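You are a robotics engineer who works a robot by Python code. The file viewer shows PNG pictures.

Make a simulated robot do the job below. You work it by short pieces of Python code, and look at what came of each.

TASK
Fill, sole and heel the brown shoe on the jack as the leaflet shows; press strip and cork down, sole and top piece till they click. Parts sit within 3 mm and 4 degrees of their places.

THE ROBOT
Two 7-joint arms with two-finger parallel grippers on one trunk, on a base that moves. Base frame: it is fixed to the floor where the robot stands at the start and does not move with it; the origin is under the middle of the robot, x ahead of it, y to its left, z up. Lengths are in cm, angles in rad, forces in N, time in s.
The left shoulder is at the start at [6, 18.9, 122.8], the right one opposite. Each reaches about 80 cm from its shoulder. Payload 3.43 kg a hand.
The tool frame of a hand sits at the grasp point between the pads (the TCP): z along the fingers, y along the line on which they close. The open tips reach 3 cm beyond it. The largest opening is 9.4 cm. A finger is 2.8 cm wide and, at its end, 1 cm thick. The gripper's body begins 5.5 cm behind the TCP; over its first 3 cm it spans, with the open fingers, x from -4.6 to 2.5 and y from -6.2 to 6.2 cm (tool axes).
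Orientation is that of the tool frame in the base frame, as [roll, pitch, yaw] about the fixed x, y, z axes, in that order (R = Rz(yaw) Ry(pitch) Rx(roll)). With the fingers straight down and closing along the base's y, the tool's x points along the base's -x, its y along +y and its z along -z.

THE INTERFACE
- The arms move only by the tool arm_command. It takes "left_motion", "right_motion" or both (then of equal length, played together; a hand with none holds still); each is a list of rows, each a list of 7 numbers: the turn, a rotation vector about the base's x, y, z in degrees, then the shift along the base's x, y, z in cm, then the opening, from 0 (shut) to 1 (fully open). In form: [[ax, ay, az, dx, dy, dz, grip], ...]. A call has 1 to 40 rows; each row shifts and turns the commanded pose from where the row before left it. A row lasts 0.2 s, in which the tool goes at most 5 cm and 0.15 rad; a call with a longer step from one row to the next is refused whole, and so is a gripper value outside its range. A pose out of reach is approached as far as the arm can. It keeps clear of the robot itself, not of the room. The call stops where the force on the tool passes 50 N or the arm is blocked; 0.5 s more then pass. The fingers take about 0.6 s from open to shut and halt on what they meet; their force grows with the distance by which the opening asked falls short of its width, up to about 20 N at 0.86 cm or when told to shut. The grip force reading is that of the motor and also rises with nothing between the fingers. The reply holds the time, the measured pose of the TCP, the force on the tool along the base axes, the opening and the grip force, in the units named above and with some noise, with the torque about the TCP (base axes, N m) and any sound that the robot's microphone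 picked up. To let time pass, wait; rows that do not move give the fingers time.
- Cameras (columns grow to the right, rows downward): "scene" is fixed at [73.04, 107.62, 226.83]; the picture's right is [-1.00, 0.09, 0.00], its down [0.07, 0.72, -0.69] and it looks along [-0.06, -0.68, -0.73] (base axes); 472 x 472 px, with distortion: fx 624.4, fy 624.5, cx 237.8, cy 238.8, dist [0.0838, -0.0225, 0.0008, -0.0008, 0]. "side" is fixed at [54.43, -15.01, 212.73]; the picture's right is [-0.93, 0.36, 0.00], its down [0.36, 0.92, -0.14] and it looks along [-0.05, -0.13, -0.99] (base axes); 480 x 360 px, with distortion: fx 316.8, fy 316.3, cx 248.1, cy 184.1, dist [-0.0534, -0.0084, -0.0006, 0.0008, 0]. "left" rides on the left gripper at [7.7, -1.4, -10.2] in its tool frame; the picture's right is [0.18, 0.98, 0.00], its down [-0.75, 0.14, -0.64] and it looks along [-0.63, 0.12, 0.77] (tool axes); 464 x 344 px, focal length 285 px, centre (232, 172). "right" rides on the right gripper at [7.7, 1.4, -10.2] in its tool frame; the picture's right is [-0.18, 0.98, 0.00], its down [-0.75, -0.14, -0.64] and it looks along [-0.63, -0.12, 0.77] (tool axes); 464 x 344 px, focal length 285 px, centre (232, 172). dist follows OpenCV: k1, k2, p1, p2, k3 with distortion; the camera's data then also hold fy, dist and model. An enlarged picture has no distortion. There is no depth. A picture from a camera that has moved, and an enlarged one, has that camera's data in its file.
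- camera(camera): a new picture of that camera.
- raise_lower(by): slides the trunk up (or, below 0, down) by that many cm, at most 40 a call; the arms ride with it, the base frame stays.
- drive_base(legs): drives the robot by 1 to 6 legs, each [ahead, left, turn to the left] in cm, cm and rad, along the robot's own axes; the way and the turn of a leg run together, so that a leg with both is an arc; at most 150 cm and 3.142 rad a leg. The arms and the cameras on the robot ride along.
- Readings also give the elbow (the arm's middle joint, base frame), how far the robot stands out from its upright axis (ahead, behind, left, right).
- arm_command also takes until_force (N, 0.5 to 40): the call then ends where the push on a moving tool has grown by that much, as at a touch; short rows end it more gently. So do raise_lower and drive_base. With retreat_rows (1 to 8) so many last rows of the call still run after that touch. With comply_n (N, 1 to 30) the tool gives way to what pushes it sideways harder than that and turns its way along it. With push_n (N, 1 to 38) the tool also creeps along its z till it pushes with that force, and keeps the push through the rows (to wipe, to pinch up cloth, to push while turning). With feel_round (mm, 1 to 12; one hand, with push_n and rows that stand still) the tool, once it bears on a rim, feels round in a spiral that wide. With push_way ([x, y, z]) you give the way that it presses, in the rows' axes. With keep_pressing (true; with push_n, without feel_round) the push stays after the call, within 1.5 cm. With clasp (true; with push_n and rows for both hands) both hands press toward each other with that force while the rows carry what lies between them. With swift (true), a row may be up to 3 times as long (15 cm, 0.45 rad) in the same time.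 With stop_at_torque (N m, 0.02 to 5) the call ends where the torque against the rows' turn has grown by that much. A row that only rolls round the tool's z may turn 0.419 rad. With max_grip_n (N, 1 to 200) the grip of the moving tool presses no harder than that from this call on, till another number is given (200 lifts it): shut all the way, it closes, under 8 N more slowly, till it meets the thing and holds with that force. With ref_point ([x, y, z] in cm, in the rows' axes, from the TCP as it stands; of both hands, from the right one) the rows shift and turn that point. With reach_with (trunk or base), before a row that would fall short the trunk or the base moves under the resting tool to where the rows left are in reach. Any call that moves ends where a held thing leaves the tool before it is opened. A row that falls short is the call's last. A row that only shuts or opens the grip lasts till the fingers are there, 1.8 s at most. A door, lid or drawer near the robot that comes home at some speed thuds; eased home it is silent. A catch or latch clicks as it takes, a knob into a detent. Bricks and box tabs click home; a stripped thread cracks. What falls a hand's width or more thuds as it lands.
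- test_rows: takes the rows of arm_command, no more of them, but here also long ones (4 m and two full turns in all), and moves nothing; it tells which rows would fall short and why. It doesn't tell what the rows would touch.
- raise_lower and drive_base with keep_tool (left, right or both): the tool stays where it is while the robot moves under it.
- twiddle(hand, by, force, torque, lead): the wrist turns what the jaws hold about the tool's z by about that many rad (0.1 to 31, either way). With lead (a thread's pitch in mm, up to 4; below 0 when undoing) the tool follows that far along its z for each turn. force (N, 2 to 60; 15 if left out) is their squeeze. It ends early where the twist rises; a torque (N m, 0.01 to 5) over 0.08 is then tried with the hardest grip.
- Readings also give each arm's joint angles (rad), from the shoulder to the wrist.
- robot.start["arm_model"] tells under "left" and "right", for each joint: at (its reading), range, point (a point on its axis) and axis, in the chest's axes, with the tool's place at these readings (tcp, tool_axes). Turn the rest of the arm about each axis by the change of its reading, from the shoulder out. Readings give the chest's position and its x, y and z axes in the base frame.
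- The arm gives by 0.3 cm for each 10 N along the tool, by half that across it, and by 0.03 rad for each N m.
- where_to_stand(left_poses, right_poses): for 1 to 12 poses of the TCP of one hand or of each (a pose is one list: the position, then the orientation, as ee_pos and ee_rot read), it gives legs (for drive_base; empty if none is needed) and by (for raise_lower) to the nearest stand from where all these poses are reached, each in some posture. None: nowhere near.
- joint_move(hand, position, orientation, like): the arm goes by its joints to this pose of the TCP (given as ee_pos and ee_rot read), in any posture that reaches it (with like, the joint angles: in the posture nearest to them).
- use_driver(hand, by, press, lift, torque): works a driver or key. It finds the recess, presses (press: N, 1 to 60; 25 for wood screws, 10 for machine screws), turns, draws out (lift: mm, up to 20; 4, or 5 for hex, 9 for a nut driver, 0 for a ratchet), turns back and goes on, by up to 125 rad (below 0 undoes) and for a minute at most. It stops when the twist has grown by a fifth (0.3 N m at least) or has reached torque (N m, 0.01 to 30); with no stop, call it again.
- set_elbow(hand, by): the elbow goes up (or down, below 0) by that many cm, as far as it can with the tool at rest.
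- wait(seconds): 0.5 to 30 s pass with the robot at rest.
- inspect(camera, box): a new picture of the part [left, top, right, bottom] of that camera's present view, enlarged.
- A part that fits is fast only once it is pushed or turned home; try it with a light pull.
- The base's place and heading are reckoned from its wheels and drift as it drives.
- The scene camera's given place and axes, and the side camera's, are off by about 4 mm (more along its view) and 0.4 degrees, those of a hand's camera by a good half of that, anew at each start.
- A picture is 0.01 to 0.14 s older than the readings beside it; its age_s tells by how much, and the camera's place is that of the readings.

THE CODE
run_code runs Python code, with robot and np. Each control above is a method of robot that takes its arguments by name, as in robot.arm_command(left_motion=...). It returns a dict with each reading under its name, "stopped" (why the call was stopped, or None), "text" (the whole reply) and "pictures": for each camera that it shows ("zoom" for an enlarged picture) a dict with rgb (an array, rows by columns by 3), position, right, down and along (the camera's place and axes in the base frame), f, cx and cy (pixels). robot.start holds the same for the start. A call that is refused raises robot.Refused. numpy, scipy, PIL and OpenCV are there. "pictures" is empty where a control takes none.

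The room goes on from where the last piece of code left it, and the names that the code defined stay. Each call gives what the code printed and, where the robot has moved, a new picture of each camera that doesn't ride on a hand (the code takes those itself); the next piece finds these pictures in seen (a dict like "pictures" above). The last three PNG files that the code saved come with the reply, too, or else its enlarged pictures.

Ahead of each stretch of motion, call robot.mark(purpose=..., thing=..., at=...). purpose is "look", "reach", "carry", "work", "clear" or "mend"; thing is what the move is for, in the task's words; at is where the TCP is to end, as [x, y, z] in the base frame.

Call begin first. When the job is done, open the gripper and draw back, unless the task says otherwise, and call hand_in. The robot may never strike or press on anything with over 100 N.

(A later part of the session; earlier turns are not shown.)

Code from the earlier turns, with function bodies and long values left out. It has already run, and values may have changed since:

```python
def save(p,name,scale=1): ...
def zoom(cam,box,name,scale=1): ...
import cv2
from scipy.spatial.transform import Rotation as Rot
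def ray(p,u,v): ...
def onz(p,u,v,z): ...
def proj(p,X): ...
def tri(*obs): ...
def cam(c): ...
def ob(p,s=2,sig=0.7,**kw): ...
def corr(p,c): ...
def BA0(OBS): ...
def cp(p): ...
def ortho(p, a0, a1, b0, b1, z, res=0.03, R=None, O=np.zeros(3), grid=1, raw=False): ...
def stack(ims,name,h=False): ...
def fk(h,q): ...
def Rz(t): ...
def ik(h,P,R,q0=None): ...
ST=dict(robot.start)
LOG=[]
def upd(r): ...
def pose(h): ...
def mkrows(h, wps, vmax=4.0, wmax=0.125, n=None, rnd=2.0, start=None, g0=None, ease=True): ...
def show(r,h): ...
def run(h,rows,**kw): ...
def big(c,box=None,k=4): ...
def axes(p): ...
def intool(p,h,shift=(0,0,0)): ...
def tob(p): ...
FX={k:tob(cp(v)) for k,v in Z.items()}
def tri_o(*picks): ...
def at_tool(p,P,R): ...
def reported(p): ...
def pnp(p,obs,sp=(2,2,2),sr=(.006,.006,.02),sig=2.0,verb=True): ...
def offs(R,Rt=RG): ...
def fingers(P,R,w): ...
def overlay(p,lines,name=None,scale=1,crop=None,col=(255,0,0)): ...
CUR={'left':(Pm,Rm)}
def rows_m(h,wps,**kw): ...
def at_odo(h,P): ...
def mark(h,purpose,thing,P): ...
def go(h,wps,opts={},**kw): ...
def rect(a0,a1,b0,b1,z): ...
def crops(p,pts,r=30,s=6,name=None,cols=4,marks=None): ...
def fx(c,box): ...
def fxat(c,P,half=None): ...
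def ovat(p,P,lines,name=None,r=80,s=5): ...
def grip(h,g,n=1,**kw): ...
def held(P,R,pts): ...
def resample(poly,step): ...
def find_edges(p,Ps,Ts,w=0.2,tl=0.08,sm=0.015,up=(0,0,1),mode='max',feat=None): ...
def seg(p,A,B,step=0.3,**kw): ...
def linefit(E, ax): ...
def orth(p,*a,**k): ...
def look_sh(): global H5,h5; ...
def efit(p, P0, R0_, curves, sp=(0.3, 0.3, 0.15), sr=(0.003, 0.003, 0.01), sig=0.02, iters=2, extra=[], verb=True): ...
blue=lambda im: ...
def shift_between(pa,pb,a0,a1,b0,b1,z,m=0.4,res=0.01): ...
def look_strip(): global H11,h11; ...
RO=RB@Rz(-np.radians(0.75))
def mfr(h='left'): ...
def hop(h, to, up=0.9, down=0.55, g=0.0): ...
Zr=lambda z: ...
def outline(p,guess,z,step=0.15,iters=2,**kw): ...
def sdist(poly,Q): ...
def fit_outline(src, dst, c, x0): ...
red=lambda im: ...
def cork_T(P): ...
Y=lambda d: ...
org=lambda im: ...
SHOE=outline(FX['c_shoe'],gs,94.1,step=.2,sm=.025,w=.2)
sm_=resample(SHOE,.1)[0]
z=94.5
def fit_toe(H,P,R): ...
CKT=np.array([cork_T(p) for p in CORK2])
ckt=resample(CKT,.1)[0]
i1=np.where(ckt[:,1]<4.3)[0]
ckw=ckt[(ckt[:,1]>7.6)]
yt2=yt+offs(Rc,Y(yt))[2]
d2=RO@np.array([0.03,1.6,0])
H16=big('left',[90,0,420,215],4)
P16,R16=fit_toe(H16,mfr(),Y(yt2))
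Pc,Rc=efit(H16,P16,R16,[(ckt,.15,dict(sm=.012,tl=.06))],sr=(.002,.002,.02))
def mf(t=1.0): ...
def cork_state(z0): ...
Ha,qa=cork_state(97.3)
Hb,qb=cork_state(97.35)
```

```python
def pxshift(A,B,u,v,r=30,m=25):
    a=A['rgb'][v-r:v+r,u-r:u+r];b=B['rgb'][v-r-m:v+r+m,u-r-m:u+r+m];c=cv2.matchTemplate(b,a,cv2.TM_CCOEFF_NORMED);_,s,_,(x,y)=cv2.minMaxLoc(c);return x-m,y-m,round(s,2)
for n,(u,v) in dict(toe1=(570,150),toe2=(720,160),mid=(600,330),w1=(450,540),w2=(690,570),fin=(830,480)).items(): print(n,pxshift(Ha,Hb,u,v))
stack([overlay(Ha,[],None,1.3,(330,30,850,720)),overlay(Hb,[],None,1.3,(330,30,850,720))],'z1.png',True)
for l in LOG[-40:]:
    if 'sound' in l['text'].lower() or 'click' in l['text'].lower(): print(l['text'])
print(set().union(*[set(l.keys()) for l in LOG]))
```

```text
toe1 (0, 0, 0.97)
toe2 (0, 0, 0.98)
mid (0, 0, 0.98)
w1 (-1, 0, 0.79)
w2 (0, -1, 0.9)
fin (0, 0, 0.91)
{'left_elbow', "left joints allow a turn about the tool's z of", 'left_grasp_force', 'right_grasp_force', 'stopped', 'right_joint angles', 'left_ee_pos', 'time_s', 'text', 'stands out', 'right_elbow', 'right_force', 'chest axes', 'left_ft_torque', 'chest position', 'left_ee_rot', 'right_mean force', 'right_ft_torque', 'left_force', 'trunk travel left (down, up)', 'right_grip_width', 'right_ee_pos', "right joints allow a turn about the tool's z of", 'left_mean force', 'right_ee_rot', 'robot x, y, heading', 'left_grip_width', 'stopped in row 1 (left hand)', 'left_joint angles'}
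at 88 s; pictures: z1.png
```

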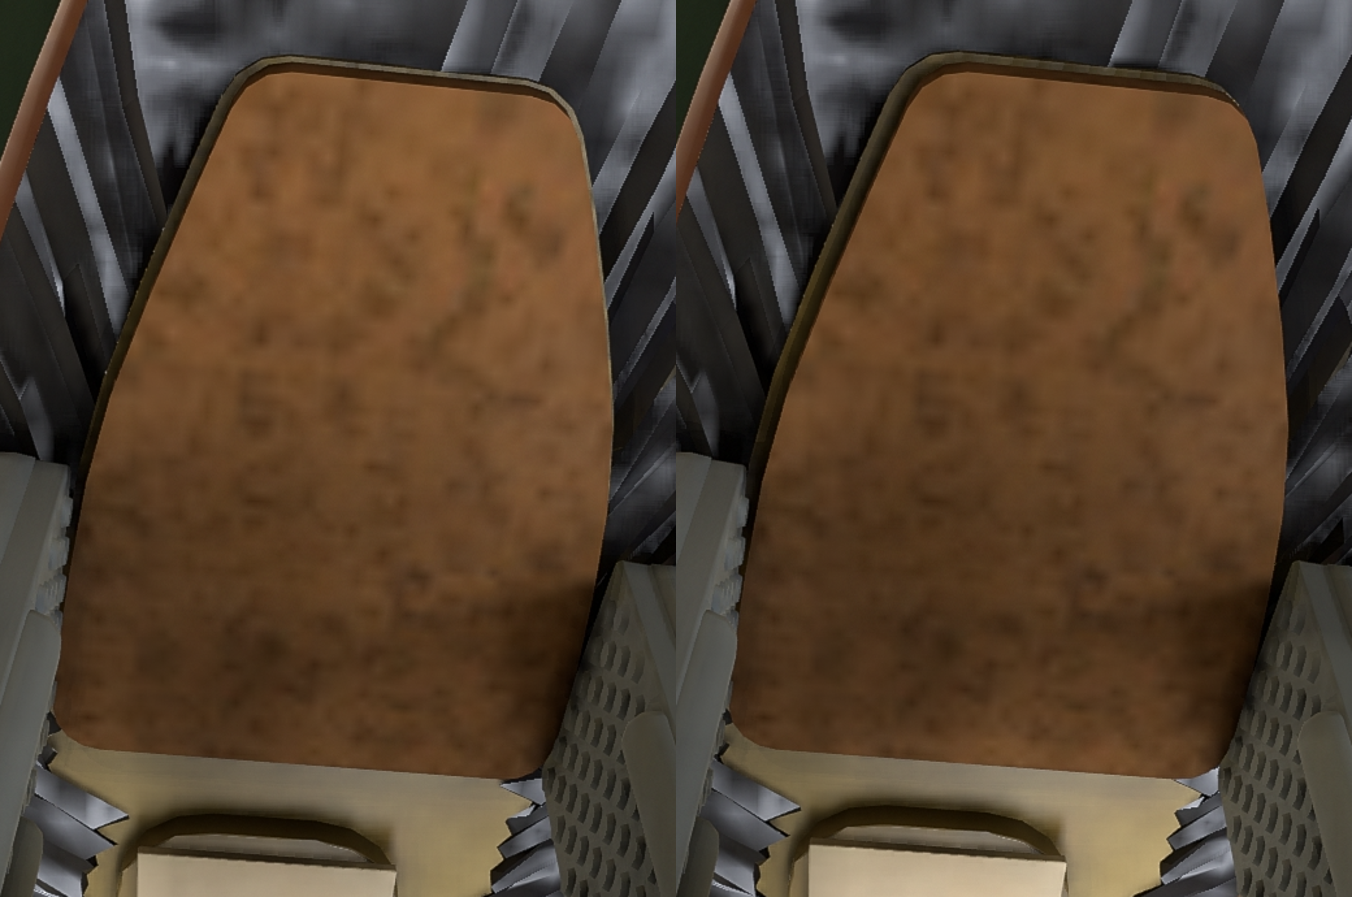

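```python
CUR['left']=(np.array([60.35,6.16,97.50]),Y(yt2-0.1))
mark('left','mend','cork, came free in the light pull: lift it clear and lay it again',(60.39,6.21,97.33))
go('left',[((60.35,6.16,103.0),Y(yt2-0.1),0),((60.39,6.21,103.0),Y(yt2),0),((60.39,6.21,97.36),Y(yt2),0)],vmax=2.0,rnd=0.3,opts=dict(max_grip_n=5))
Hc,qc=cork_state(97.36)
overlay(Hc,[],'z1.png',.8,(250,0,1000,860));
```

```text
t 89.8 stopped None left P [ 48.16 -36.11  97.56] bench [59.93  5.63 97.56] rot [3.137, 0.004, -2.4] F [-0.2, -0.3, -0.3] T [0.0, -0.03, -0.02] w 5.28 gf 5.6
  > left joints allow a turn about the tool's z of: [4.887, -1.047]
  model by readings [60.61  6.26 97.48] aim [60.39  6.21 97.36]
curves (median, mad, n): [(0.004, 0.001, 9), (-0.006, 0.002, 10), (-0.0, 0.002, 12), (0.0, 0.002, 18), (0.001, 0.003, 23)]
tool [60.42  6.22 97.34] shift [ 0.02  0.07 -0.02] turn deg [ 0.01  0.   -0.1 ] | minus reported [ 0.48  0.63 -0.25] [-0.18 -0.25 -0.21] sd [0.01 0.03 0.03 0.17 0.17 0.12]
cork rel. shoe [-0.01 -0.04  0.06]
at 90 s; pictures: scene, side, z1.png
```

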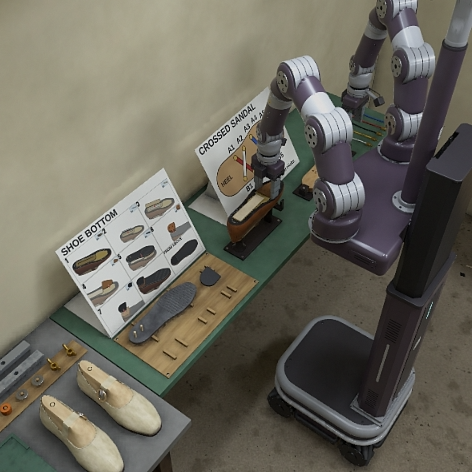

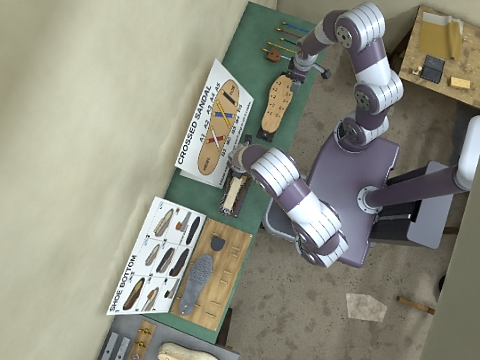

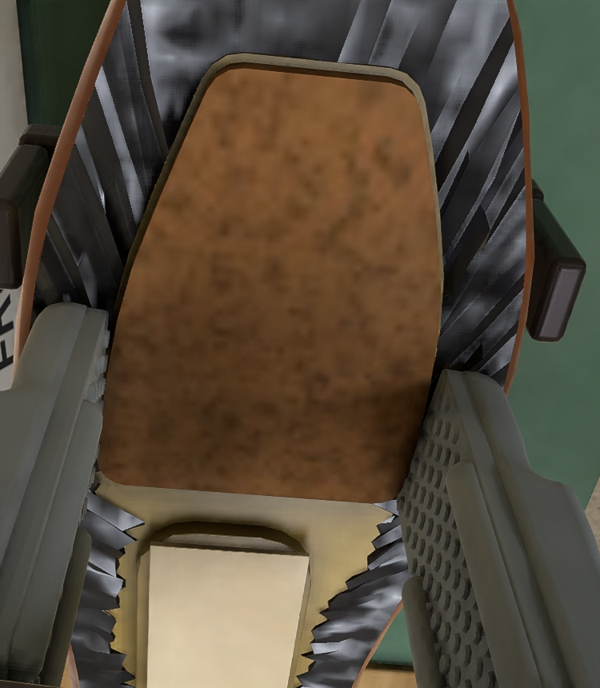

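```python
run('left',[[0,0,0,0,0,0,0.61],[0,0,0,0,0,0,0.63]])
CUR['left']=(np.array([60.42,6.22,97.35]),Y(yt2-0.1))
mark('left','work','try the strip with a light touch',(61.13,15.36,97.46))
go('left',[((60.42,6.22,98.9),Y(yt2),0.63),((61.13,15.36,98.9),Y(180),0.47),((61.13,15.36,98.1),Y(180),0.47)],vmax=2.0,rnd=.6)
H19=big('left',[90,0,420,215],4)
jL=np.where((sm_[:,1]>9)&(sm_[:,1]<13.2)&(sm_[:,0]>61))[0];jR=np.where((sm_[:,1]>9)&(sm_[:,1]<13.2)&(sm_[:,0]<60))[0];jH=np.where(sm_[:,1]>22.6)[0]
def fit_strip(H,P,R):
    return efit(H,P,R,[([(59.25,9.6,z),(59.25,13,z)],.3,dict(feat=blue,w=.2)),([(62.25,9.6,z),(62.25,13,z)],.3,dict(feat=blue,w=.2)),([(59.5,9.12,z),(62,9.12,z)],.2,dict(feat=blue,w=.2)),([(60,21.63,z),(62,21.63,z)],.2,dict(feat=blue,w=.2)),([(62.25,17.5,z),(62.25,21.4,z)],.3,dict(feat=blue,w=.2))],sig=.03)
z=94.5
P19,R19=fit_strip(H19,*CUR['left'])
overlay(at_tool(H19,P19,R19),[SHOE,rect(59.25,62.25,9.12,21.63,94.5)],'z1.png',1,(250,0,1000,860));
```

```text
t 90.8 stopped None left P [ 48.1  -36.    97.56] bench [59.81  5.67 97.56] rot [3.137, 0.004, -2.4] F [-0.4, -0.3, -0.8] T [-0.01, 0.0, 0.0] w 5.71 gf 0.1
  > left joints allow a turn about the tool's z of: [4.887, -1.047]
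t 93.0 stopped None left P [ 54.75 -29.79  98.35] bench [60.56 14.73 98.35] rot [3.135, 0.0, -2.308] F [-0.7, 0.1, 0.0] T [0.0, 0.0, 0.0] w 4.43 gf 0.0
  > left joints allow a turn about the tool's z of: [4.712, -1.222]
  model by readings [61.05 15.3  98.14] aim [61.13 15.36 98.1 ]
curves (median, mad, n): [(-0.002, 0.0, 11), (0.003, 0.0, 11), (0.001, 0.003, 10), (0.002, 0.0, 13)]
tool [61.19 15.41 98.09] shift [ 0.06  0.05 -0.01] turn deg [ 0.01 -0.    0.06] | minus reported [ 0.45  0.67 -0.1 ] [ 0.03 -0.47 -0.14] sd [0.02 0.1  0.09 0.17 0.17 0.15]
at 93 s; pictures: scene, side, z1.png
```

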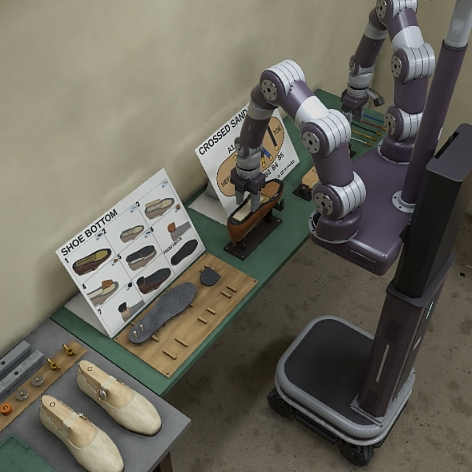

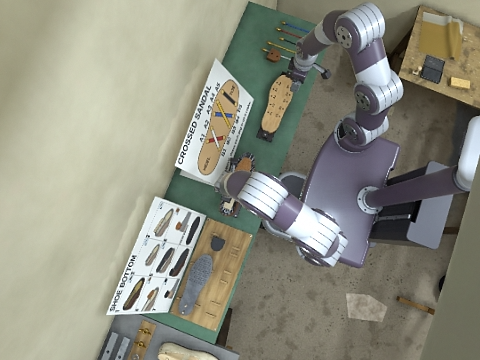

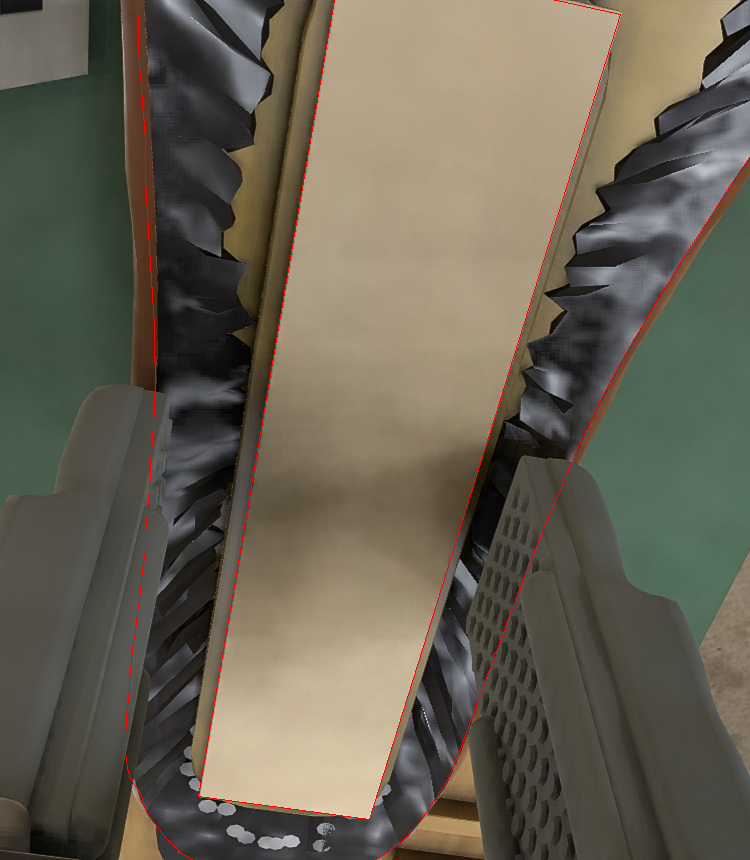

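```python
CUR['left']=(P19,Y(180))
go('left',[((61.19,15.41,97.46),Y(180),0.47)],n=3)
Hd=big('left',[90,0,420,215],4);Pd,Rd=fit_strip(Hd,*CUR['left']);mf(0.5)
grip('left',0.385,max_grip_n=1);mf(1.0)
He=big('left',[90,0,420,215],4);Pe,Re=fit_strip(He,*CUR['left'])
hd=at_tool(Hd,*CUR['left']);he=at_tool(He,*CUR['left'])
print('shoe texture shift',shift_between(hd,he,62.7,63.6,10,12.8,94.1),shift_between(hd,he,57.7,58.9,10,12.8,94.1),'strip shift',Pd-Pe)
stack([overlay(Hd,[],None,.9,(250,0,1000,860)),overlay(He,[],None,.9,(250,0,1000,860))],'z1.png',True)
```

```text
t 93.9 stopped None left P [ 54.87 -29.72  97.6 ] bench [60.6  14.87 97.6 ] rot [3.135, 0.002, -2.308] F [0.0, 0.0, 0.0] T [0.03, -0.01, 0.01] w 4.43 gf 0.0
  > left joints allow a turn about the tool's z of: [4.712, -1.222]
  model by readings [61.23 15.54 97.34] aim [61.19 15.41 97.46]
curves (median, mad, n): [(0.0, 0.0, 11), (0.001, 0.0, 11), (-0.0, 0.0, 3), (-0.0, 0.0, 10), (-0.0, 0.0, 13)]
tool [61.21 15.41 97.45] shift [ 0.02 -0.   -0.01] turn deg [0.   0.   0.05] | minus reported [ 0.5   0.69 -0.14] [-0.03 -0.54 -0.03] sd [0.01 0.02 0.03 0.16 0.17 0.14]
  mean force [-0.24, -0.21, 0.4] w 4.43 gf 0.1 [54.87, -29.73, 97.61]
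t 95.3 stopped None left P [ 54.91 -29.72  97.61] bench [60.63 14.89 97.61] rot [3.137, -0.004, -2.309] F [-1.0, -0.5, 0.3] T [0.0, 0.05, 0.02] w 3.47 gf 0.5
  > left joints allow a turn about the tool's z of: [4.712, -1.222]
  mean force [-0.47, 0.36, 0.06] w 3.7 gf 0.4 [54.93, -29.77, 97.5]
curves (median, mad, n): [(-0.005, 0.001, 11), (0.005, 0.001, 11), (-0.001, 0.001, 3), (0.001, 0.018, 10), (0.001, 0.001, 13)]
tool [60.99 15.42 97.36] shift [-0.2   0.01 -0.1 ] turn deg [ 0.01 -0.02  0.34] | minus reported [ 0.21  0.8  -0.1 ] [ 0.01 -0.28  0.38] sd [0.01 0.02 0.03 0.16 0.17 0.14]
shoe texture shift (0.18, -0.03, 0.97) (0.14, 0.04, 0.94) strip shift [ 0.22 -0.01  0.09]
at 96 s; pictures: scene, side, z1.png
```

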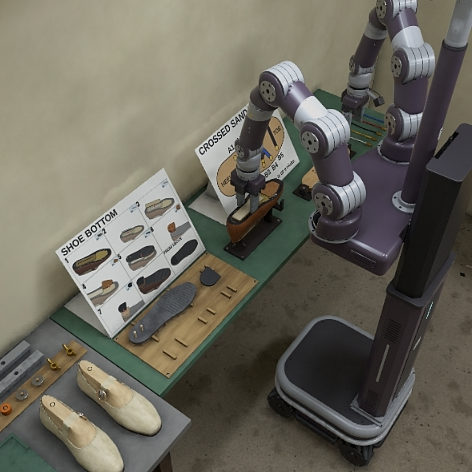

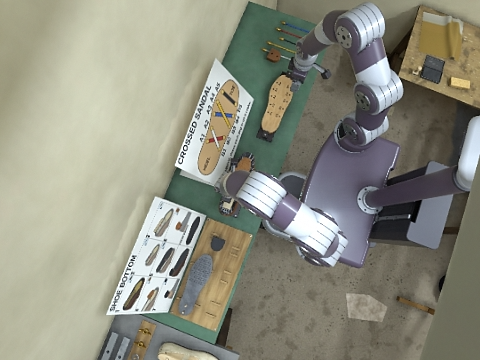

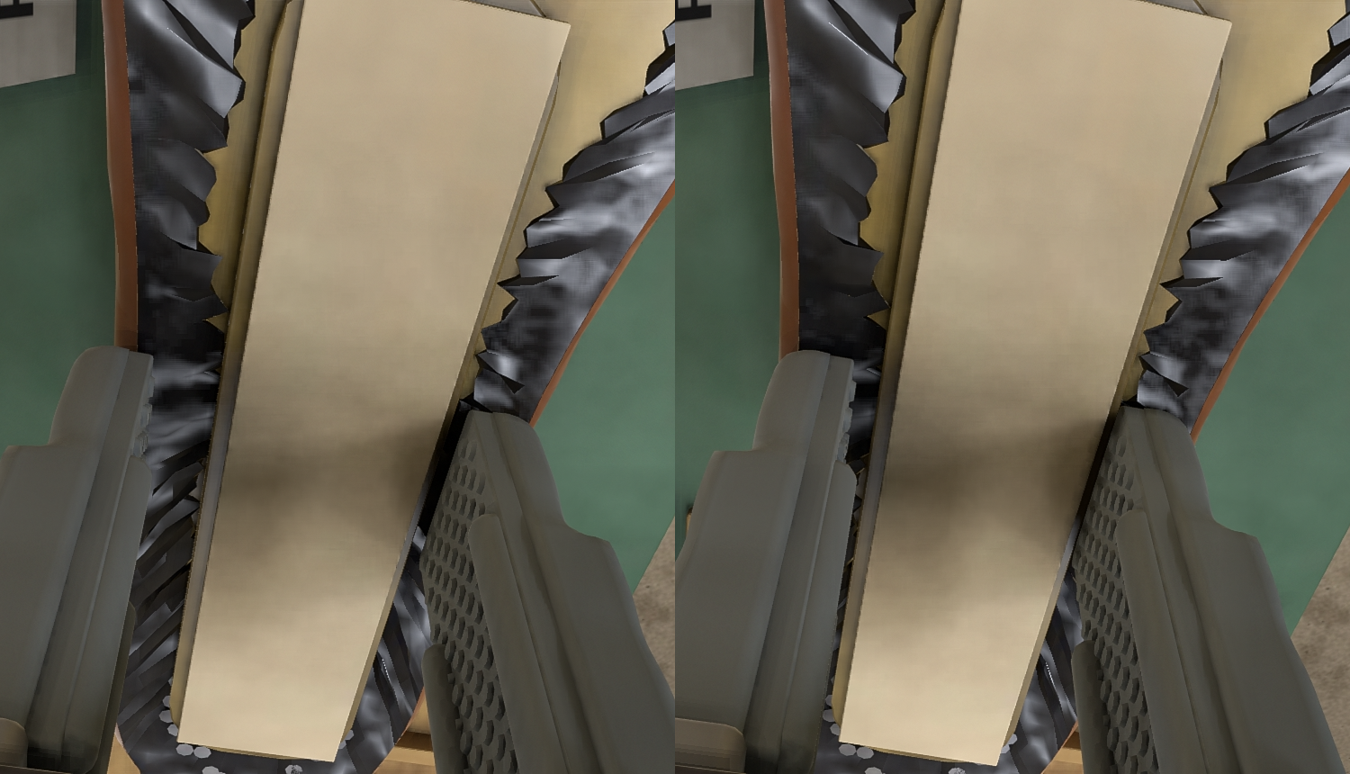

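```python
CUR['left']=(np.array([61.19,15.41,97.46]),Y(180))
mark('left','work','try the strip with a light pull',(60.78,15.38,97.43))
go('left',[((61.19,15.41,98.3),Y(180),0.43),((60.76,15.38,98.3),Y(180),0.345),((60.76,15.38,97.9),Y(180),0.345)],vmax=.6,rnd=.1,opts=dict(max_grip_n=20))
Hd=big('left',[90,0,420,215],4);Pd,Rd=fit_strip(Hd,*CUR['left'])
overlay(at_tool(Hd,Pd,Rd),[SHOE,rect(59.25,62.25,9.12,21.63,94.5)],'z1.png',.8,(250,0,1000,860));
def shoe_shift():
    qn=fx('scene',[215,172,295,252]);qs=fx('side',[198,150,283,218])
    print('scene',[shift_between(FX['c_shoe'],qn,*b,94.1) for b in[(58,63,21.9,24),(57,62,-1.5,0.5)]])
    print('side',[shift_between(FX['s_shoe'],qs,*b,94.1) for b in[(58,63,21.9,24),(58,62,-1.3,0.5)]])
    return qn,qs
shoe_shift();
```

```text
t 97.7 stopped None left P [ 54.53 -29.69  98.02] bench [60.33 14.66 98.02] rot [3.139, 0.002, -2.309] F [0.1, -0.4, 0.3] T [-0.01, -0.02, -0.01] w 3.17 gf 0.0
  > left joints allow a turn about the tool's z of: [4.712, -1.222]
  model by readings [60.84 15.2  97.98] aim [60.76 15.38 97.9 ]
curves (median, mad, n): [(-0.001, 0.001, 11), (0.004, 0.001, 11), (0.0, 0.0, 10), (-0.011, 0.035, 13)]
tool [60.8  15.36 97.87] shift [ 0.04 -0.02 -0.03] turn deg [ 0.   -0.   -0.17] | minus reported [ 0.35  0.71 -0.23] [-0.1  -0.32 -0.16] sd [0.02 0.1  0.08 0.17 0.17 0.17]
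scene [(-0.08, -0.06, 0.97), (0.05, -0.07, 0.87)]
side [(-0.07, -0.06, 0.92), (0.22, -0.08, 0.96)]
at 98 s; pictures: scene, side, z1.png
```

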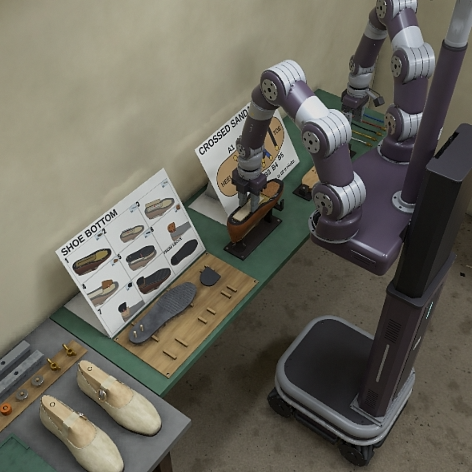

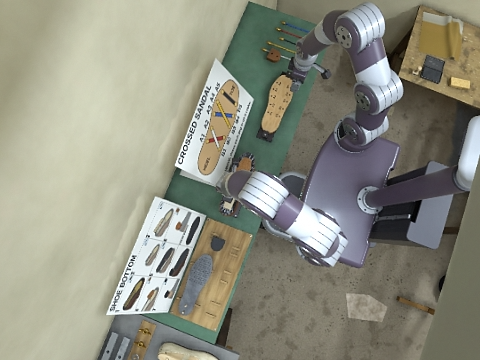

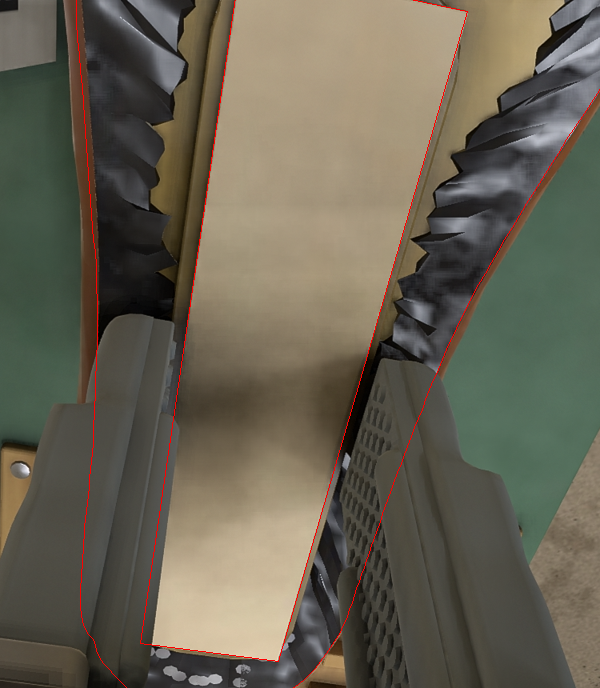

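```python
CUR['left']=(Pd,Y(180))
go('left',[((60.78,15.36,97.40),Y(180),0.345)],n=3)
mf(0.5)
grip('left',0.0,max_grip_n=4);mf(0.5)
Hd=big('left',[90,0,420,215],4);Pd,Rd=fit_strip(Hd,*CUR['left']);qa=fxat('scene',(60.8,17,95))
r=run('left',[Zr(.08)]*4+[Zr(0)]*3,until_force=4);print(r.get('left_mean force'))
He=big('left',[90,0,420,215],4);Pe,Re=fit_strip(He,*CUR['left']);qb=fxat('scene',(60.8,17,95))
stack([ovat(qa,(60.3,19.5,94.4),[],r=70,s=4),ovat(qb,(60.3,19.5,94.4),[],r=70,s=4)],'z1.png',True)
```

```text
t 98.6 stopped None left P [ 54.69 -29.62  97.68] bench [60.4  14.82 97.68] rot [3.139, 0.002, -2.309] F [-0.2, 0.1, 1.7] T [-0.06, -0.04, 0.02] w 3.23 gf 0.6
  > left joints allow a turn about the tool's z of: [4.712, -1.222]
  model by readings [60.86 15.52 97.53] aim [60.78 15.36 97.4 ]
  mean force [0.8, -0.26, 2.22] w 3.24 gf 0.3 [54.68, -29.62, 97.68]
t 99.7 stopped None left P [ 54.29 -29.53  97.94] bench [60.05 14.62 97.94] rot [3.141, 0.002, -2.309] F [0.8, -0.8, 3.5] T [-0.06, -0.02, -0.01] w 2.97 gf 3.3
  > left joints allow a turn about the tool's z of: [4.712, -1.222]
  mean force [0.72, -0.36, 2.25] w 2.97 gf 2.9 [54.28, -29.54, 97.94]
curves (median, mad, n): [(-0.005, 0.01, 11), (-0.005, 0.01, 11), (-0.003, 0.002, 4), (0.004, 0.005, 10), (0.006, 0.005, 13)]
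tool [60.72 15.29 97.51] shift [-0.06 -0.07  0.11] turn deg [0.03 0.01 0.56] | minus reported [ 0.42  0.66 -0.08] [ 0.01 -0.25  0.54] sd [0.01 0.02 0.03 0.16 0.17 0.14]
t 101.8 stopped stopped in row 6 (left hand): the held thing left the tool; the commanded pose is now the measured one left P [ 54.51 -29.59  98.02] bench [60.25 14.72 98.02] rot [3.136, 0.003, -2.308] F [-0.1, 0.0, 0.6] T [0.01, 0.02, -0.01] w 1.92 gf 0.1
  > left joints allow a turn about the tool's z of: [4.712, -1.222]
  > stopped in row 6 (left hand): the held thing left the tool; the commanded pose is now the measured one
[0.57, 0.15, 0.55]
curves (median, mad, n): [(0.021, 0.014, 11), (-0.04, 0.012, 11), (0.004, 0.003, 2), (-0.005, 0.009, 10), (0.022, 0.013, 13)]
tool [60.7  15.42 97.47] shift [-0.08  0.06  0.07] turn deg [-0.05  0.02  1.29] | minus reported [ 0.41  0.82 -0.41] [ 0.03 -0.26  1.33] sd [0.02 0.02 0.03 0.16 0.17 0.16]
at 103 s; pictures: scene, side, z1.png
```

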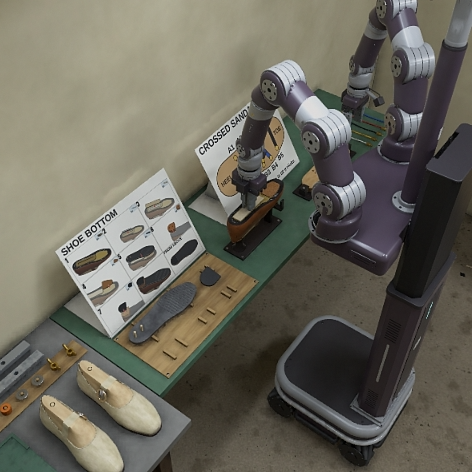

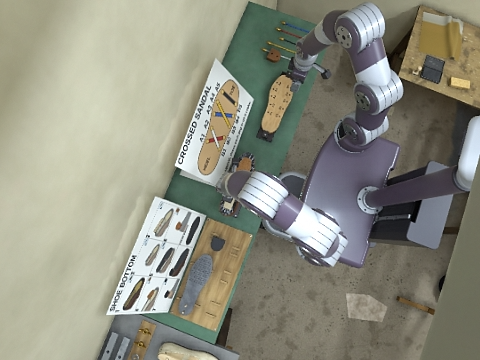

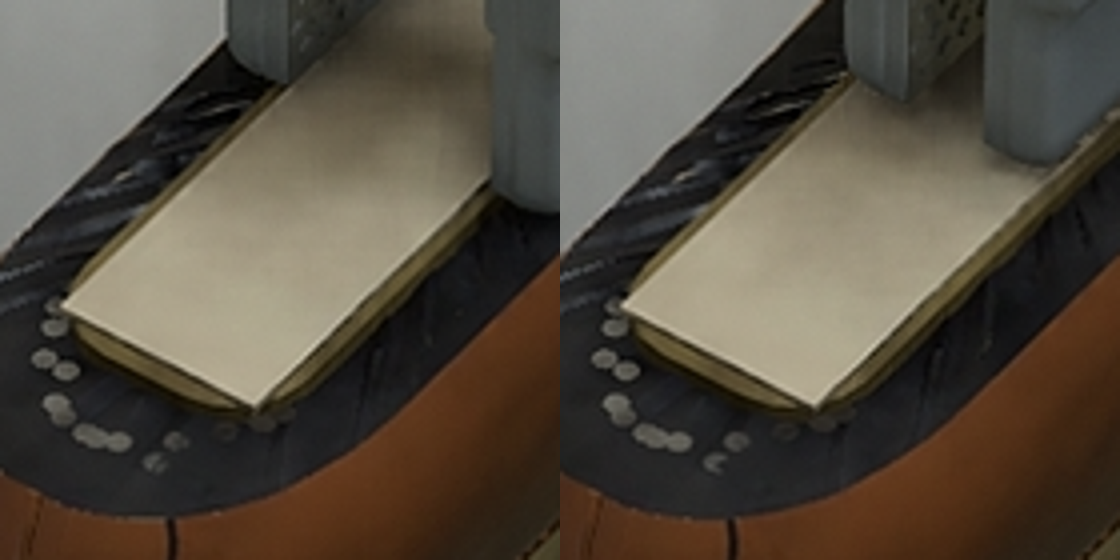

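```python
Zg=lambda z,g:[0,0,0,0,0,z,g]
robot.mark(purpose='work',thing='press the strip down',at=list(map(float,pose('left')[0])))
r=run('left',[Zg(0,0.2)]*7,push_n=30,max_grip_n=20);print(r.get('left_mean force'),mfr())
robot.mark(purpose='work',thing='press the cork down',at=list(map(float,pose('left')[0]+RO@np.array([-0.2,-9.3,0]))))
d=RO@np.array([-0.15,-9.3,0])
run('left',[Zg(1.0,.2),Zg(1.0,.2)]+[[0,0,0,*map(float,d*f),.24] for f in(.15,.25,.25,.25,.1)]+[Zg(-.2,.24)]);print(mfr())
H16=big('left',[90,0,420,215],4);z=94.5;P16,R16=fit_toe(H16,mfr()-[.15,0,0],Y(179.5))
overlay(at_tool(H16,P16,R16),[CKT,SHOE,rect(59.25,62.25,9.12,21.63,94.5)],'z1.png',.8,(250,0,1000,860));
```

```text
t 104.3 stopped None left P [ 54.49 -29.59  97.7 ] bench [60.24 14.71 97.7 ] rot [-3.141, 0.002, -2.31] F [0.9, 4.8, 29.9] T [0.11, 0.01, -0.01] w 1.86 gf 0.8
  > left joints allow a turn about the tool's z of: [4.712, -1.222]
[1.43, 2.91, 27.99] [60.74 15.35 97.49]
t 106.3 stopped None left P [ 48.11 -36.47  98.46] bench [60.14  5.33 98.46] rot [3.135, 0.002, -2.309] F [-0.5, -0.2, -0.9] T [-0.03, 0.0, 0.01] w 2.25 gf 0.0
  > left joints allow a turn about the tool's z of: [5.061, -0.873]
[60.77  5.97 98.25]
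curves (median, mad, n): [(-0.001, 0.002, 12), (0.017, 0.026, 13), (-0.001, 0.005, 12), (-0.003, 0.003, 18), (-0.003, 0.005, 23)]
tool [60.56  6.04 98.35] shift [-0.06  0.08  0.1 ] turn deg [0.   0.01 0.41] | minus reported [ 0.41  0.73 -0.21] [-0.15 -0.46 -0.09] sd [0.02 0.03 0.03 0.17 0.17 0.13]
at 106 s; pictures: scene, side, z1.png
```

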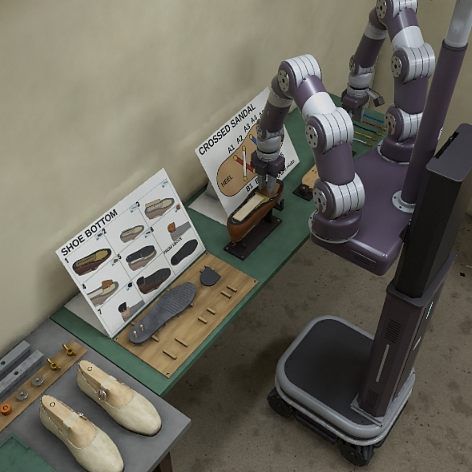

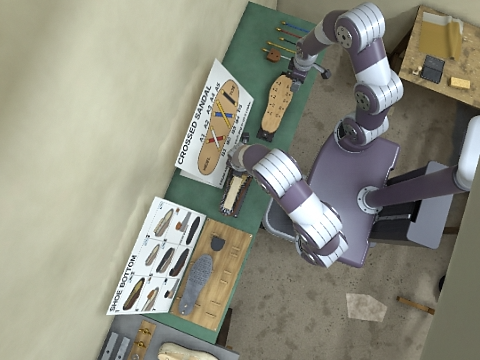

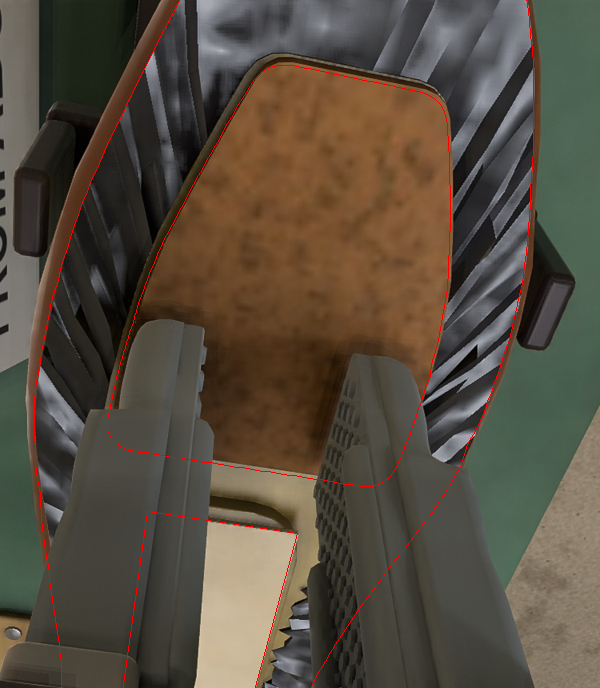

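```python
def sh(db,g,da=0): d=RO@np.array([da,db,0]);return [0,0,0,*map(float,d),g]
r=run('left',[Zg(-.6,.24),Zg(-.6,.24),Zg(-.6,.24),Zg(0,.24),Zg(0,.24),Zg(0,.24)]);print(r.get('left_mean force'))
r=run('left',[Zg(.8,.24),Zg(.8,.24),sh(-1.5,.12,-.1),sh(-1.5,.06,-.1),Zg(-.6,.06),Zg(-.5,.06),Zg(-.5,.06),Zg(0,.06),Zg(0,.06),Zg(0,.06)]);print(r.get('left_mean force'))
r=run('left',[Zg(.8,.06),Zg(.8,.06),sh(1.4,0,.05),Zg(-.6,0),Zg(-.6,0),Zg(-.5,0),Zg(0,0),Zg(0,0),Zg(0,0),Zg(0,0)]);print(r.get('left_mean force'),mfr())
```

```text
t 107.6 stopped None left P [ 48.01 -36.33  97.75] bench [59.97  5.36 97.75] rot [-3.141, 0.002, -2.307] F [3.0, 3.7, 30.0] T [0.09, -0.02, 0.01] w 2.25 gf 0.0
  > left joints allow a turn about the tool's z of: [5.061, -0.873]
[3.28, 4.07, 29.15]
t 109.7 stopped None left P [ 45.84 -38.44  97.67] bench [59.78  2.34 97.67] rot [-3.136, 0.0, -2.307] F [0.0, 3.3, 27.3] T [0.13, -0.02, -0.01] w 0.48 gf 0.1
  > left joints allow a turn about the tool's z of: [5.061, -0.873]
[0.56, 3.06, 27.28]
t 111.8 stopped None left P [ 46.89 -37.29  97.8 ] bench [59.78  3.9  97.8 ] rot [-3.136, 0.0, -2.307] F [1.6, 4.3, 30.9] T [0.14, -0.02, -0.05] w 0.0 gf 16.3
  > left joints allow a turn about the tool's z of: [5.061, -0.873]
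[0.73, 4.82, 30.61] [60.44  4.54 97.59]
at 112 s; pictures: scene, side
```

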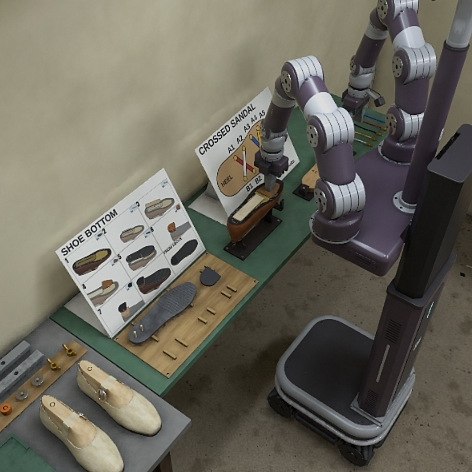

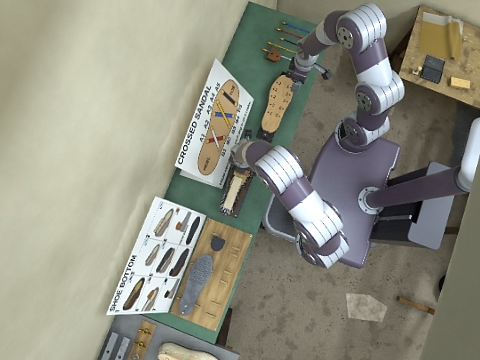

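```python
robot.mark(purpose='work',thing='try the cork with a light touch',at=list(map(float,pose('left')[0]+RO@np.array([.4,0.9,-0.2]))))
run('left',[Zg(.9,0),Zg(.95,0),sh(.3,.3,.15),sh(.3,.7,.15),sh(.3,.7,.1),Zg(0,.7)])
H16=big('left',[90,0,420,215],4);P16,R16=fit_toe(H16,mfr()-[.15,0,0],Y(179.9));CUR['left']=(P16,Y(179.9))
go('left',[((60.79,5.45,97.40),Y(179.9),0.7)],n=3)
def cork_rel():
    H=big('left',[90,0,420,215],4);P,R=fit_toe(H,*CUR['left']);Pc,Rc=efit(H,P,R,[(ckt,.15,dict(sm=.012,tl=.06,w=.15))],sr=(.001,.001,.02),sp=(.3,.3,.01),verb=False)
    print('cork rel. shoe',P-Pc,np.degrees(Rot.from_matrix(R@Rc.T).as_rotvec())[2]);return H,P,R
Hd,Pd,Rd=cork_rel();print('edge',CKT[:,0].min(),'finger',Pd[0]-.03-ST['left_grip_width']/2)
overlay(at_tool(Hd,Pd,Rd),[CKT,SHOE],'z1.png',.8,(200,0,1050,860));
```

```text
t 113.1 stopped None left P [ 47.72 -37.22  98.4 ] bench [60.35  4.51 98.4 ] rot [3.136, 0.006, -2.308] F [0.2, -0.8, -0.3] T [-0.01, 0.01, 0.0] w 6.59 gf 0.0
  > left joints allow a turn about the tool's z of: [5.061, -0.873]
curves (median, mad, n): [(0.004, 0.001, 9), (-0.008, 0.001, 11), (0.001, 0.002, 12), (-0.0, 0.001, 18), (-0.0, 0.005, 23)]
tool [60.84  5.29 98.32] shift [-0.01  0.14  0.13] turn deg [ 0.02  0.01 -0.03] | minus reported [ 0.39  0.7  -0.13] [-0.18 -0.35 -0.28] sd [0.02 0.03 0.03 0.17 0.17 0.13]
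t 114.2 stopped None left P [ 47.96 -36.93  97.39] bench [60.33  4.88 97.39] rot [3.136, 0.006, -2.308] F [0.9, -0.3, 0.2] T [0.0, -0.01, 0.0] w 6.59 gf 0.1
  > left joints allow a turn about the tool's z of: [5.061, -0.873]
  model by readings [60.82  5.67 97.31] aim [60.79  5.45 97.4 ]
curves (median, mad, n): [(0.004, 0.001, 6), (-0.008, 0.001, 8), (-0.001, 0.002, 12), (-0.0, 0.001, 18), (-0.004, 0.005, 23)]
tool [60.73  5.52 97.38] shift [-0.06  0.07 -0.02] turn deg [ 0.01  0.01 -0.02] | minus reported [ 0.39  0.81 -0.14] [-0.28 -0.3  -0.18] sd [0.02 0.03 0.03 0.17 0.17 0.14]
cork rel. shoe [-0.03 -0.07 -0.  ] 0.013387417869870825
edge 57.741012686647686 finger 57.40444556027765
at 114 s; pictures: scene, side, z1.png
```

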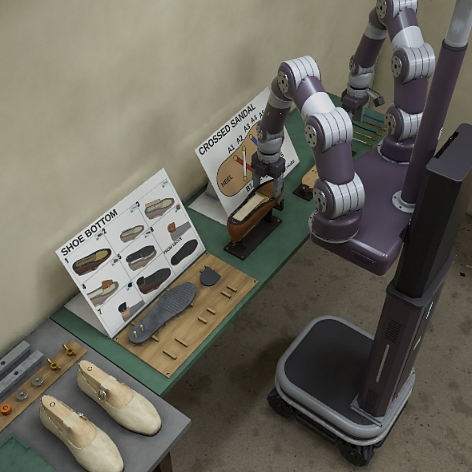

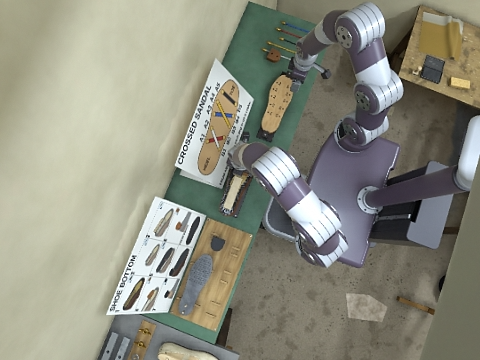

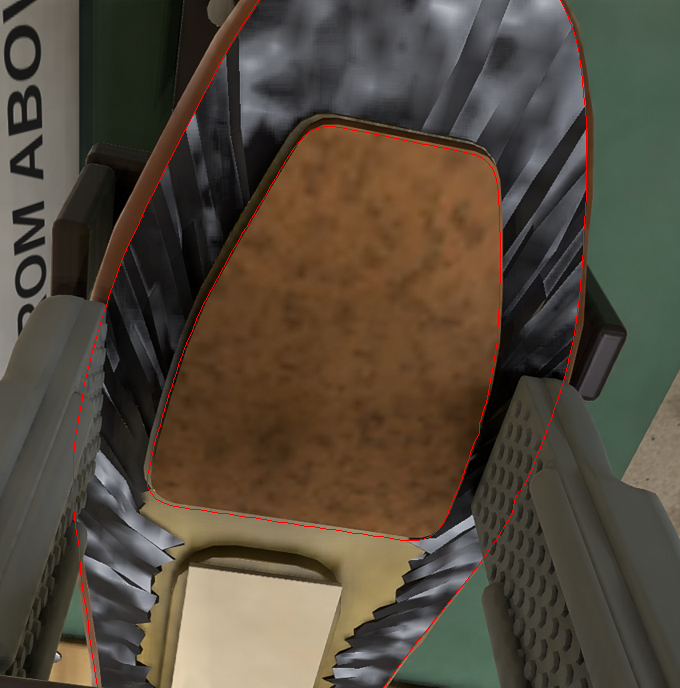

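```python
grip('left',0.615,max_grip_n=1);mf(0.7)
He,Pe,Re=cork_rel()
overlay(at_tool(He,Pe,Re),[CKT,SHOE],'z1.png',.8,(200,0,1050,860));
```

```text
t 115.0 stopped None left P [ 48.   -36.92  97.57] bench [60.36  4.92 97.57] rot [3.136, 0.004, -2.309] F [-0.7, 0.5, 0.3] T [0.07, 0.04, 0.01] w 5.61 gf 0.8
  > left joints allow a turn about the tool's z of: [5.061, -0.873]
  mean force [-0.57, 0.51, 0.11] w 5.82 gf 0.1 [47.95, -36.89, 97.59]
curves (median, mad, n): [(-0.001, 0.008, 7), (0.006, 0.013, 9), (0.003, 0.016, 12), (-0.006, 0.032, 18), (-0.006, 0.016, 23)]
tool [60.65  5.45 97.51] shift [-0.14  0.    0.11] turn deg [0.01 0.01 0.12] | minus reported [ 0.3   0.73 -0.04] [-0.2 -0.4 -0. ] sd [0.02 0.03 0.04 0.17 0.17 0.14]
cork rel. shoe [ 0.08 -0.12  0.  ] 0.9966636104068841
at 116 s; pictures: scene, side, z1.png
```

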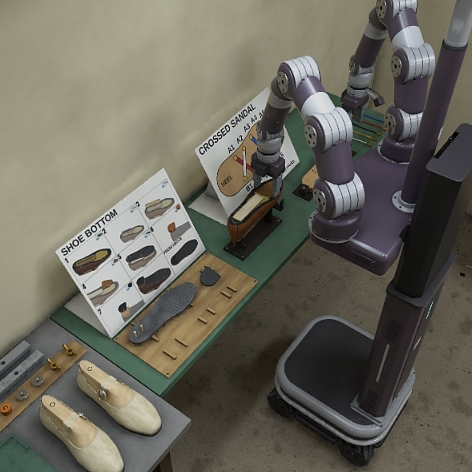

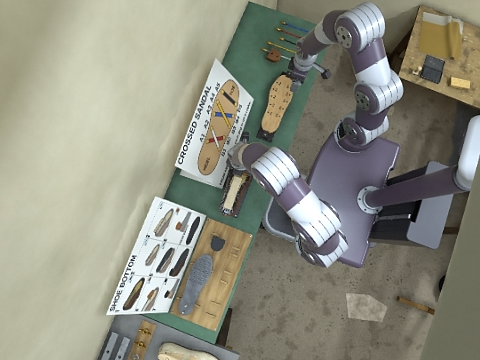

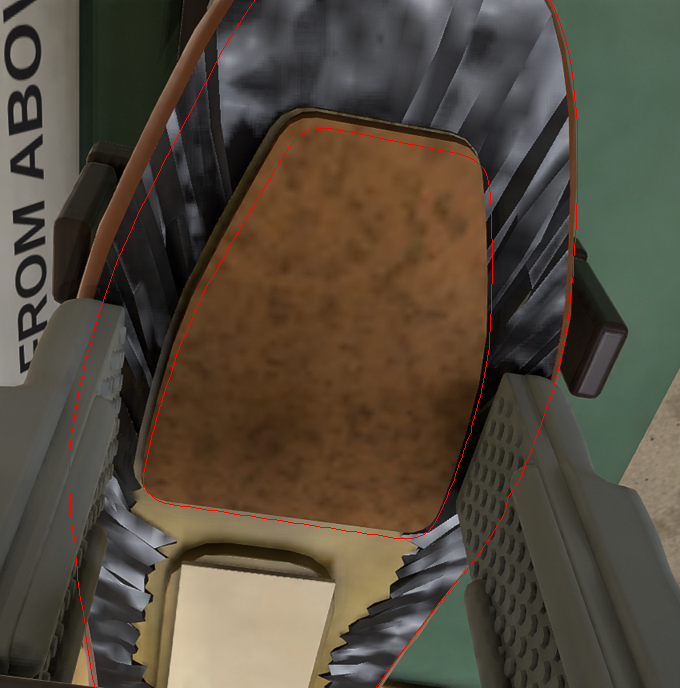

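```python
P,R=fit_toe(He,np.array([60.55,5.52,97.4]),Y(179.2));P,R=fit_toe(He,P,R)
Pc,Rc=efit(He,P,R,[(ckt,.15,dict(sm=.012,tl=.06,w=.15))],sr=(.001,.001,.02),sp=(.3,.3,.01))
print('cork rel. shoe',P-Pc,np.degrees(Rot.from_matrix(R@Rc.T).as_rotvec())[2])
stack([overlay(at_tool(Hd,Pd,Rd),[CKT,SHOE],None,.9,(280,0,1000,860)),overlay(at_tool(He,P,R),[CKT,SHOE],None,.9,(280,0,1000,860))],'z1.png',True)
qn,qs=shoe_shift()
```

```text
curves (median, mad, n): [(0.004, 0.0, 7), (-0.005, 0.001, 8), (-0.0, 0.004, 12), (0.003, 0.003, 18), (-0.0, 0.005, 23)]
tool [60.52  5.54 97.42] shift [-0.03  0.02  0.02] turn deg [ 0.01  0.01 -0.32] | minus reported [ 0.17  0.82 -0.13] [-0.21 -0.39 -1.14] sd [0.01 0.03 0.03 0.17 0.17 0.13]
curves (median, mad, n): [(0.004, 0.001, 7), (-0.004, 0.002, 8), (-0.003, 0.002, 12), (0.002, 0.003, 18), (0.0, 0.004, 23)]
tool [60.52  5.54 97.42] shift [ 0. -0.  0.] turn deg [ 0.01  0.01 -0.02] | minus reported [ 0.17  0.82 -0.13] [-0.2  -0.39 -1.15] sd [0.01 0.03 0.03 0.17 0.17 0.13]
curves (median, mad, n): [(0.011, 0.005, 142)]
tool [60.55  5.62 97.42] shift [0.03 0.08 0.  ] turn deg [0.   0.   0.04] | minus reported [ 0.21  0.9  -0.13] [-0.2  -0.39 -1.11] sd [0.02 0.02 0.01 0.06 0.06 0.49]
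cork rel. shoe [-0.03 -0.08 -0.  ] -0.039920989785209623
scene [(-0.15, -0.06, 0.93), (-0.4, 0.07, 0.16)]
side [(-0.14, -0.06, 0.93), (0.4, 0.13, 0.01)]
at 116 s; pictures: z1.png
```

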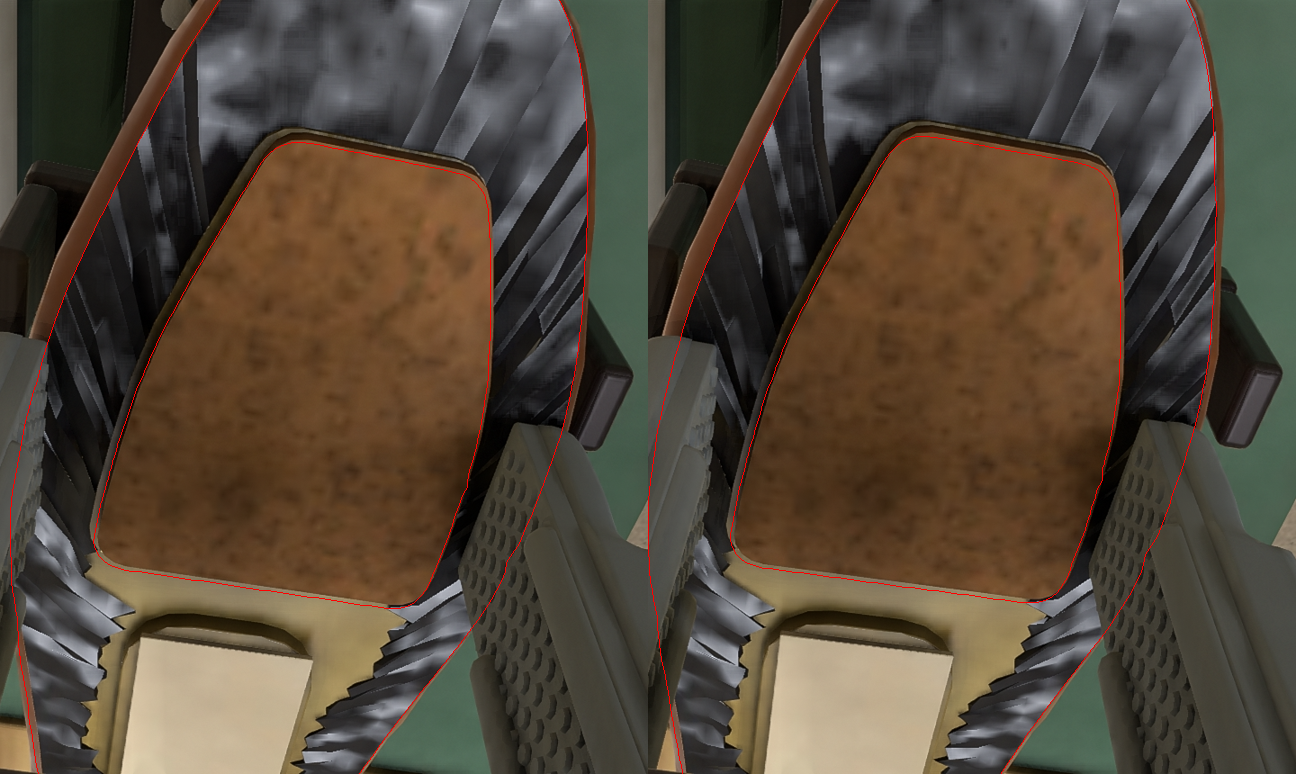

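```python
gsole=[(62.6+(a-60.8)*1.03,54.3+(b-11.35)*1.008) for a,b in SHOE[:-1:3,:2]]
gb=lambda im:(im[...,0]-im[...,2])
SOLE=outline(FX['s_sole'],gsole,82.15,step=.2,sm=.03,w=.3,feat=gb)
cs=np.array([62.6,54.3])
xs,e=fit_outline(SOLE,SHOE,cs,[60.8,11.35,0,0.1]);print(xs[:2],np.degrees(xs[2]),xs[3],e)
print(SOLE.min(0),SOLE.max(0),SHOE.min(0),SHOE.max(0))
Ps,_=resample(SOLE,0.03)
for b in np.arange(54,64.1,1):
    m=np.abs(Ps[:,1]-b)<.1;print(round(b,1),Ps[m,0].min().round(2),Ps[m,0].max().round(2),end=' | ')
x,y=SOLE[:,0],SOLE[:,1];cr=x[:-1]*y[1:]-x[1:]*y[:-1];A=cr.sum()/2;print('\narea',A,'centroid',((x[:-1]+x[1:])*cr).sum()/6/A,((y[:-1]+y[1:])*cr).sum()/6/A)
a=overlay(FX['s_sole'],[SOLE],None,2,(100,0,380,358));b=overlay(FX['c_sole'],[SOLE],None,1.8,(10,20,460,420));stack([a,b],'z1.png',True)
```

```text
[60.82 11.38] 0.01065081921271877 0.12241714093242623 0.024582313662965292
[58.06 41.39 82.15] [66.46 67.16 82.15] [56.42 -1.41 94.1 ] [64.54 24.12 94.1 ]
54.0 59.0 66.02 | 55.0 59.22 65.88 | 56.0 59.4 65.75 | 57.0 59.52 65.66 | 58.0 59.58 65.61 | 59.0 59.61 65.56 | 60.0 59.64 65.55 | 61.0 59.63 65.54 | 62.0 59.63 65.55 | 63.0 59.63 65.54 | 64.0 59.71 65.49 | 
area 163.1574247658864 centroid 62.37298812669195 53.714675659296354
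at 116 s; pictures: z1.png
```

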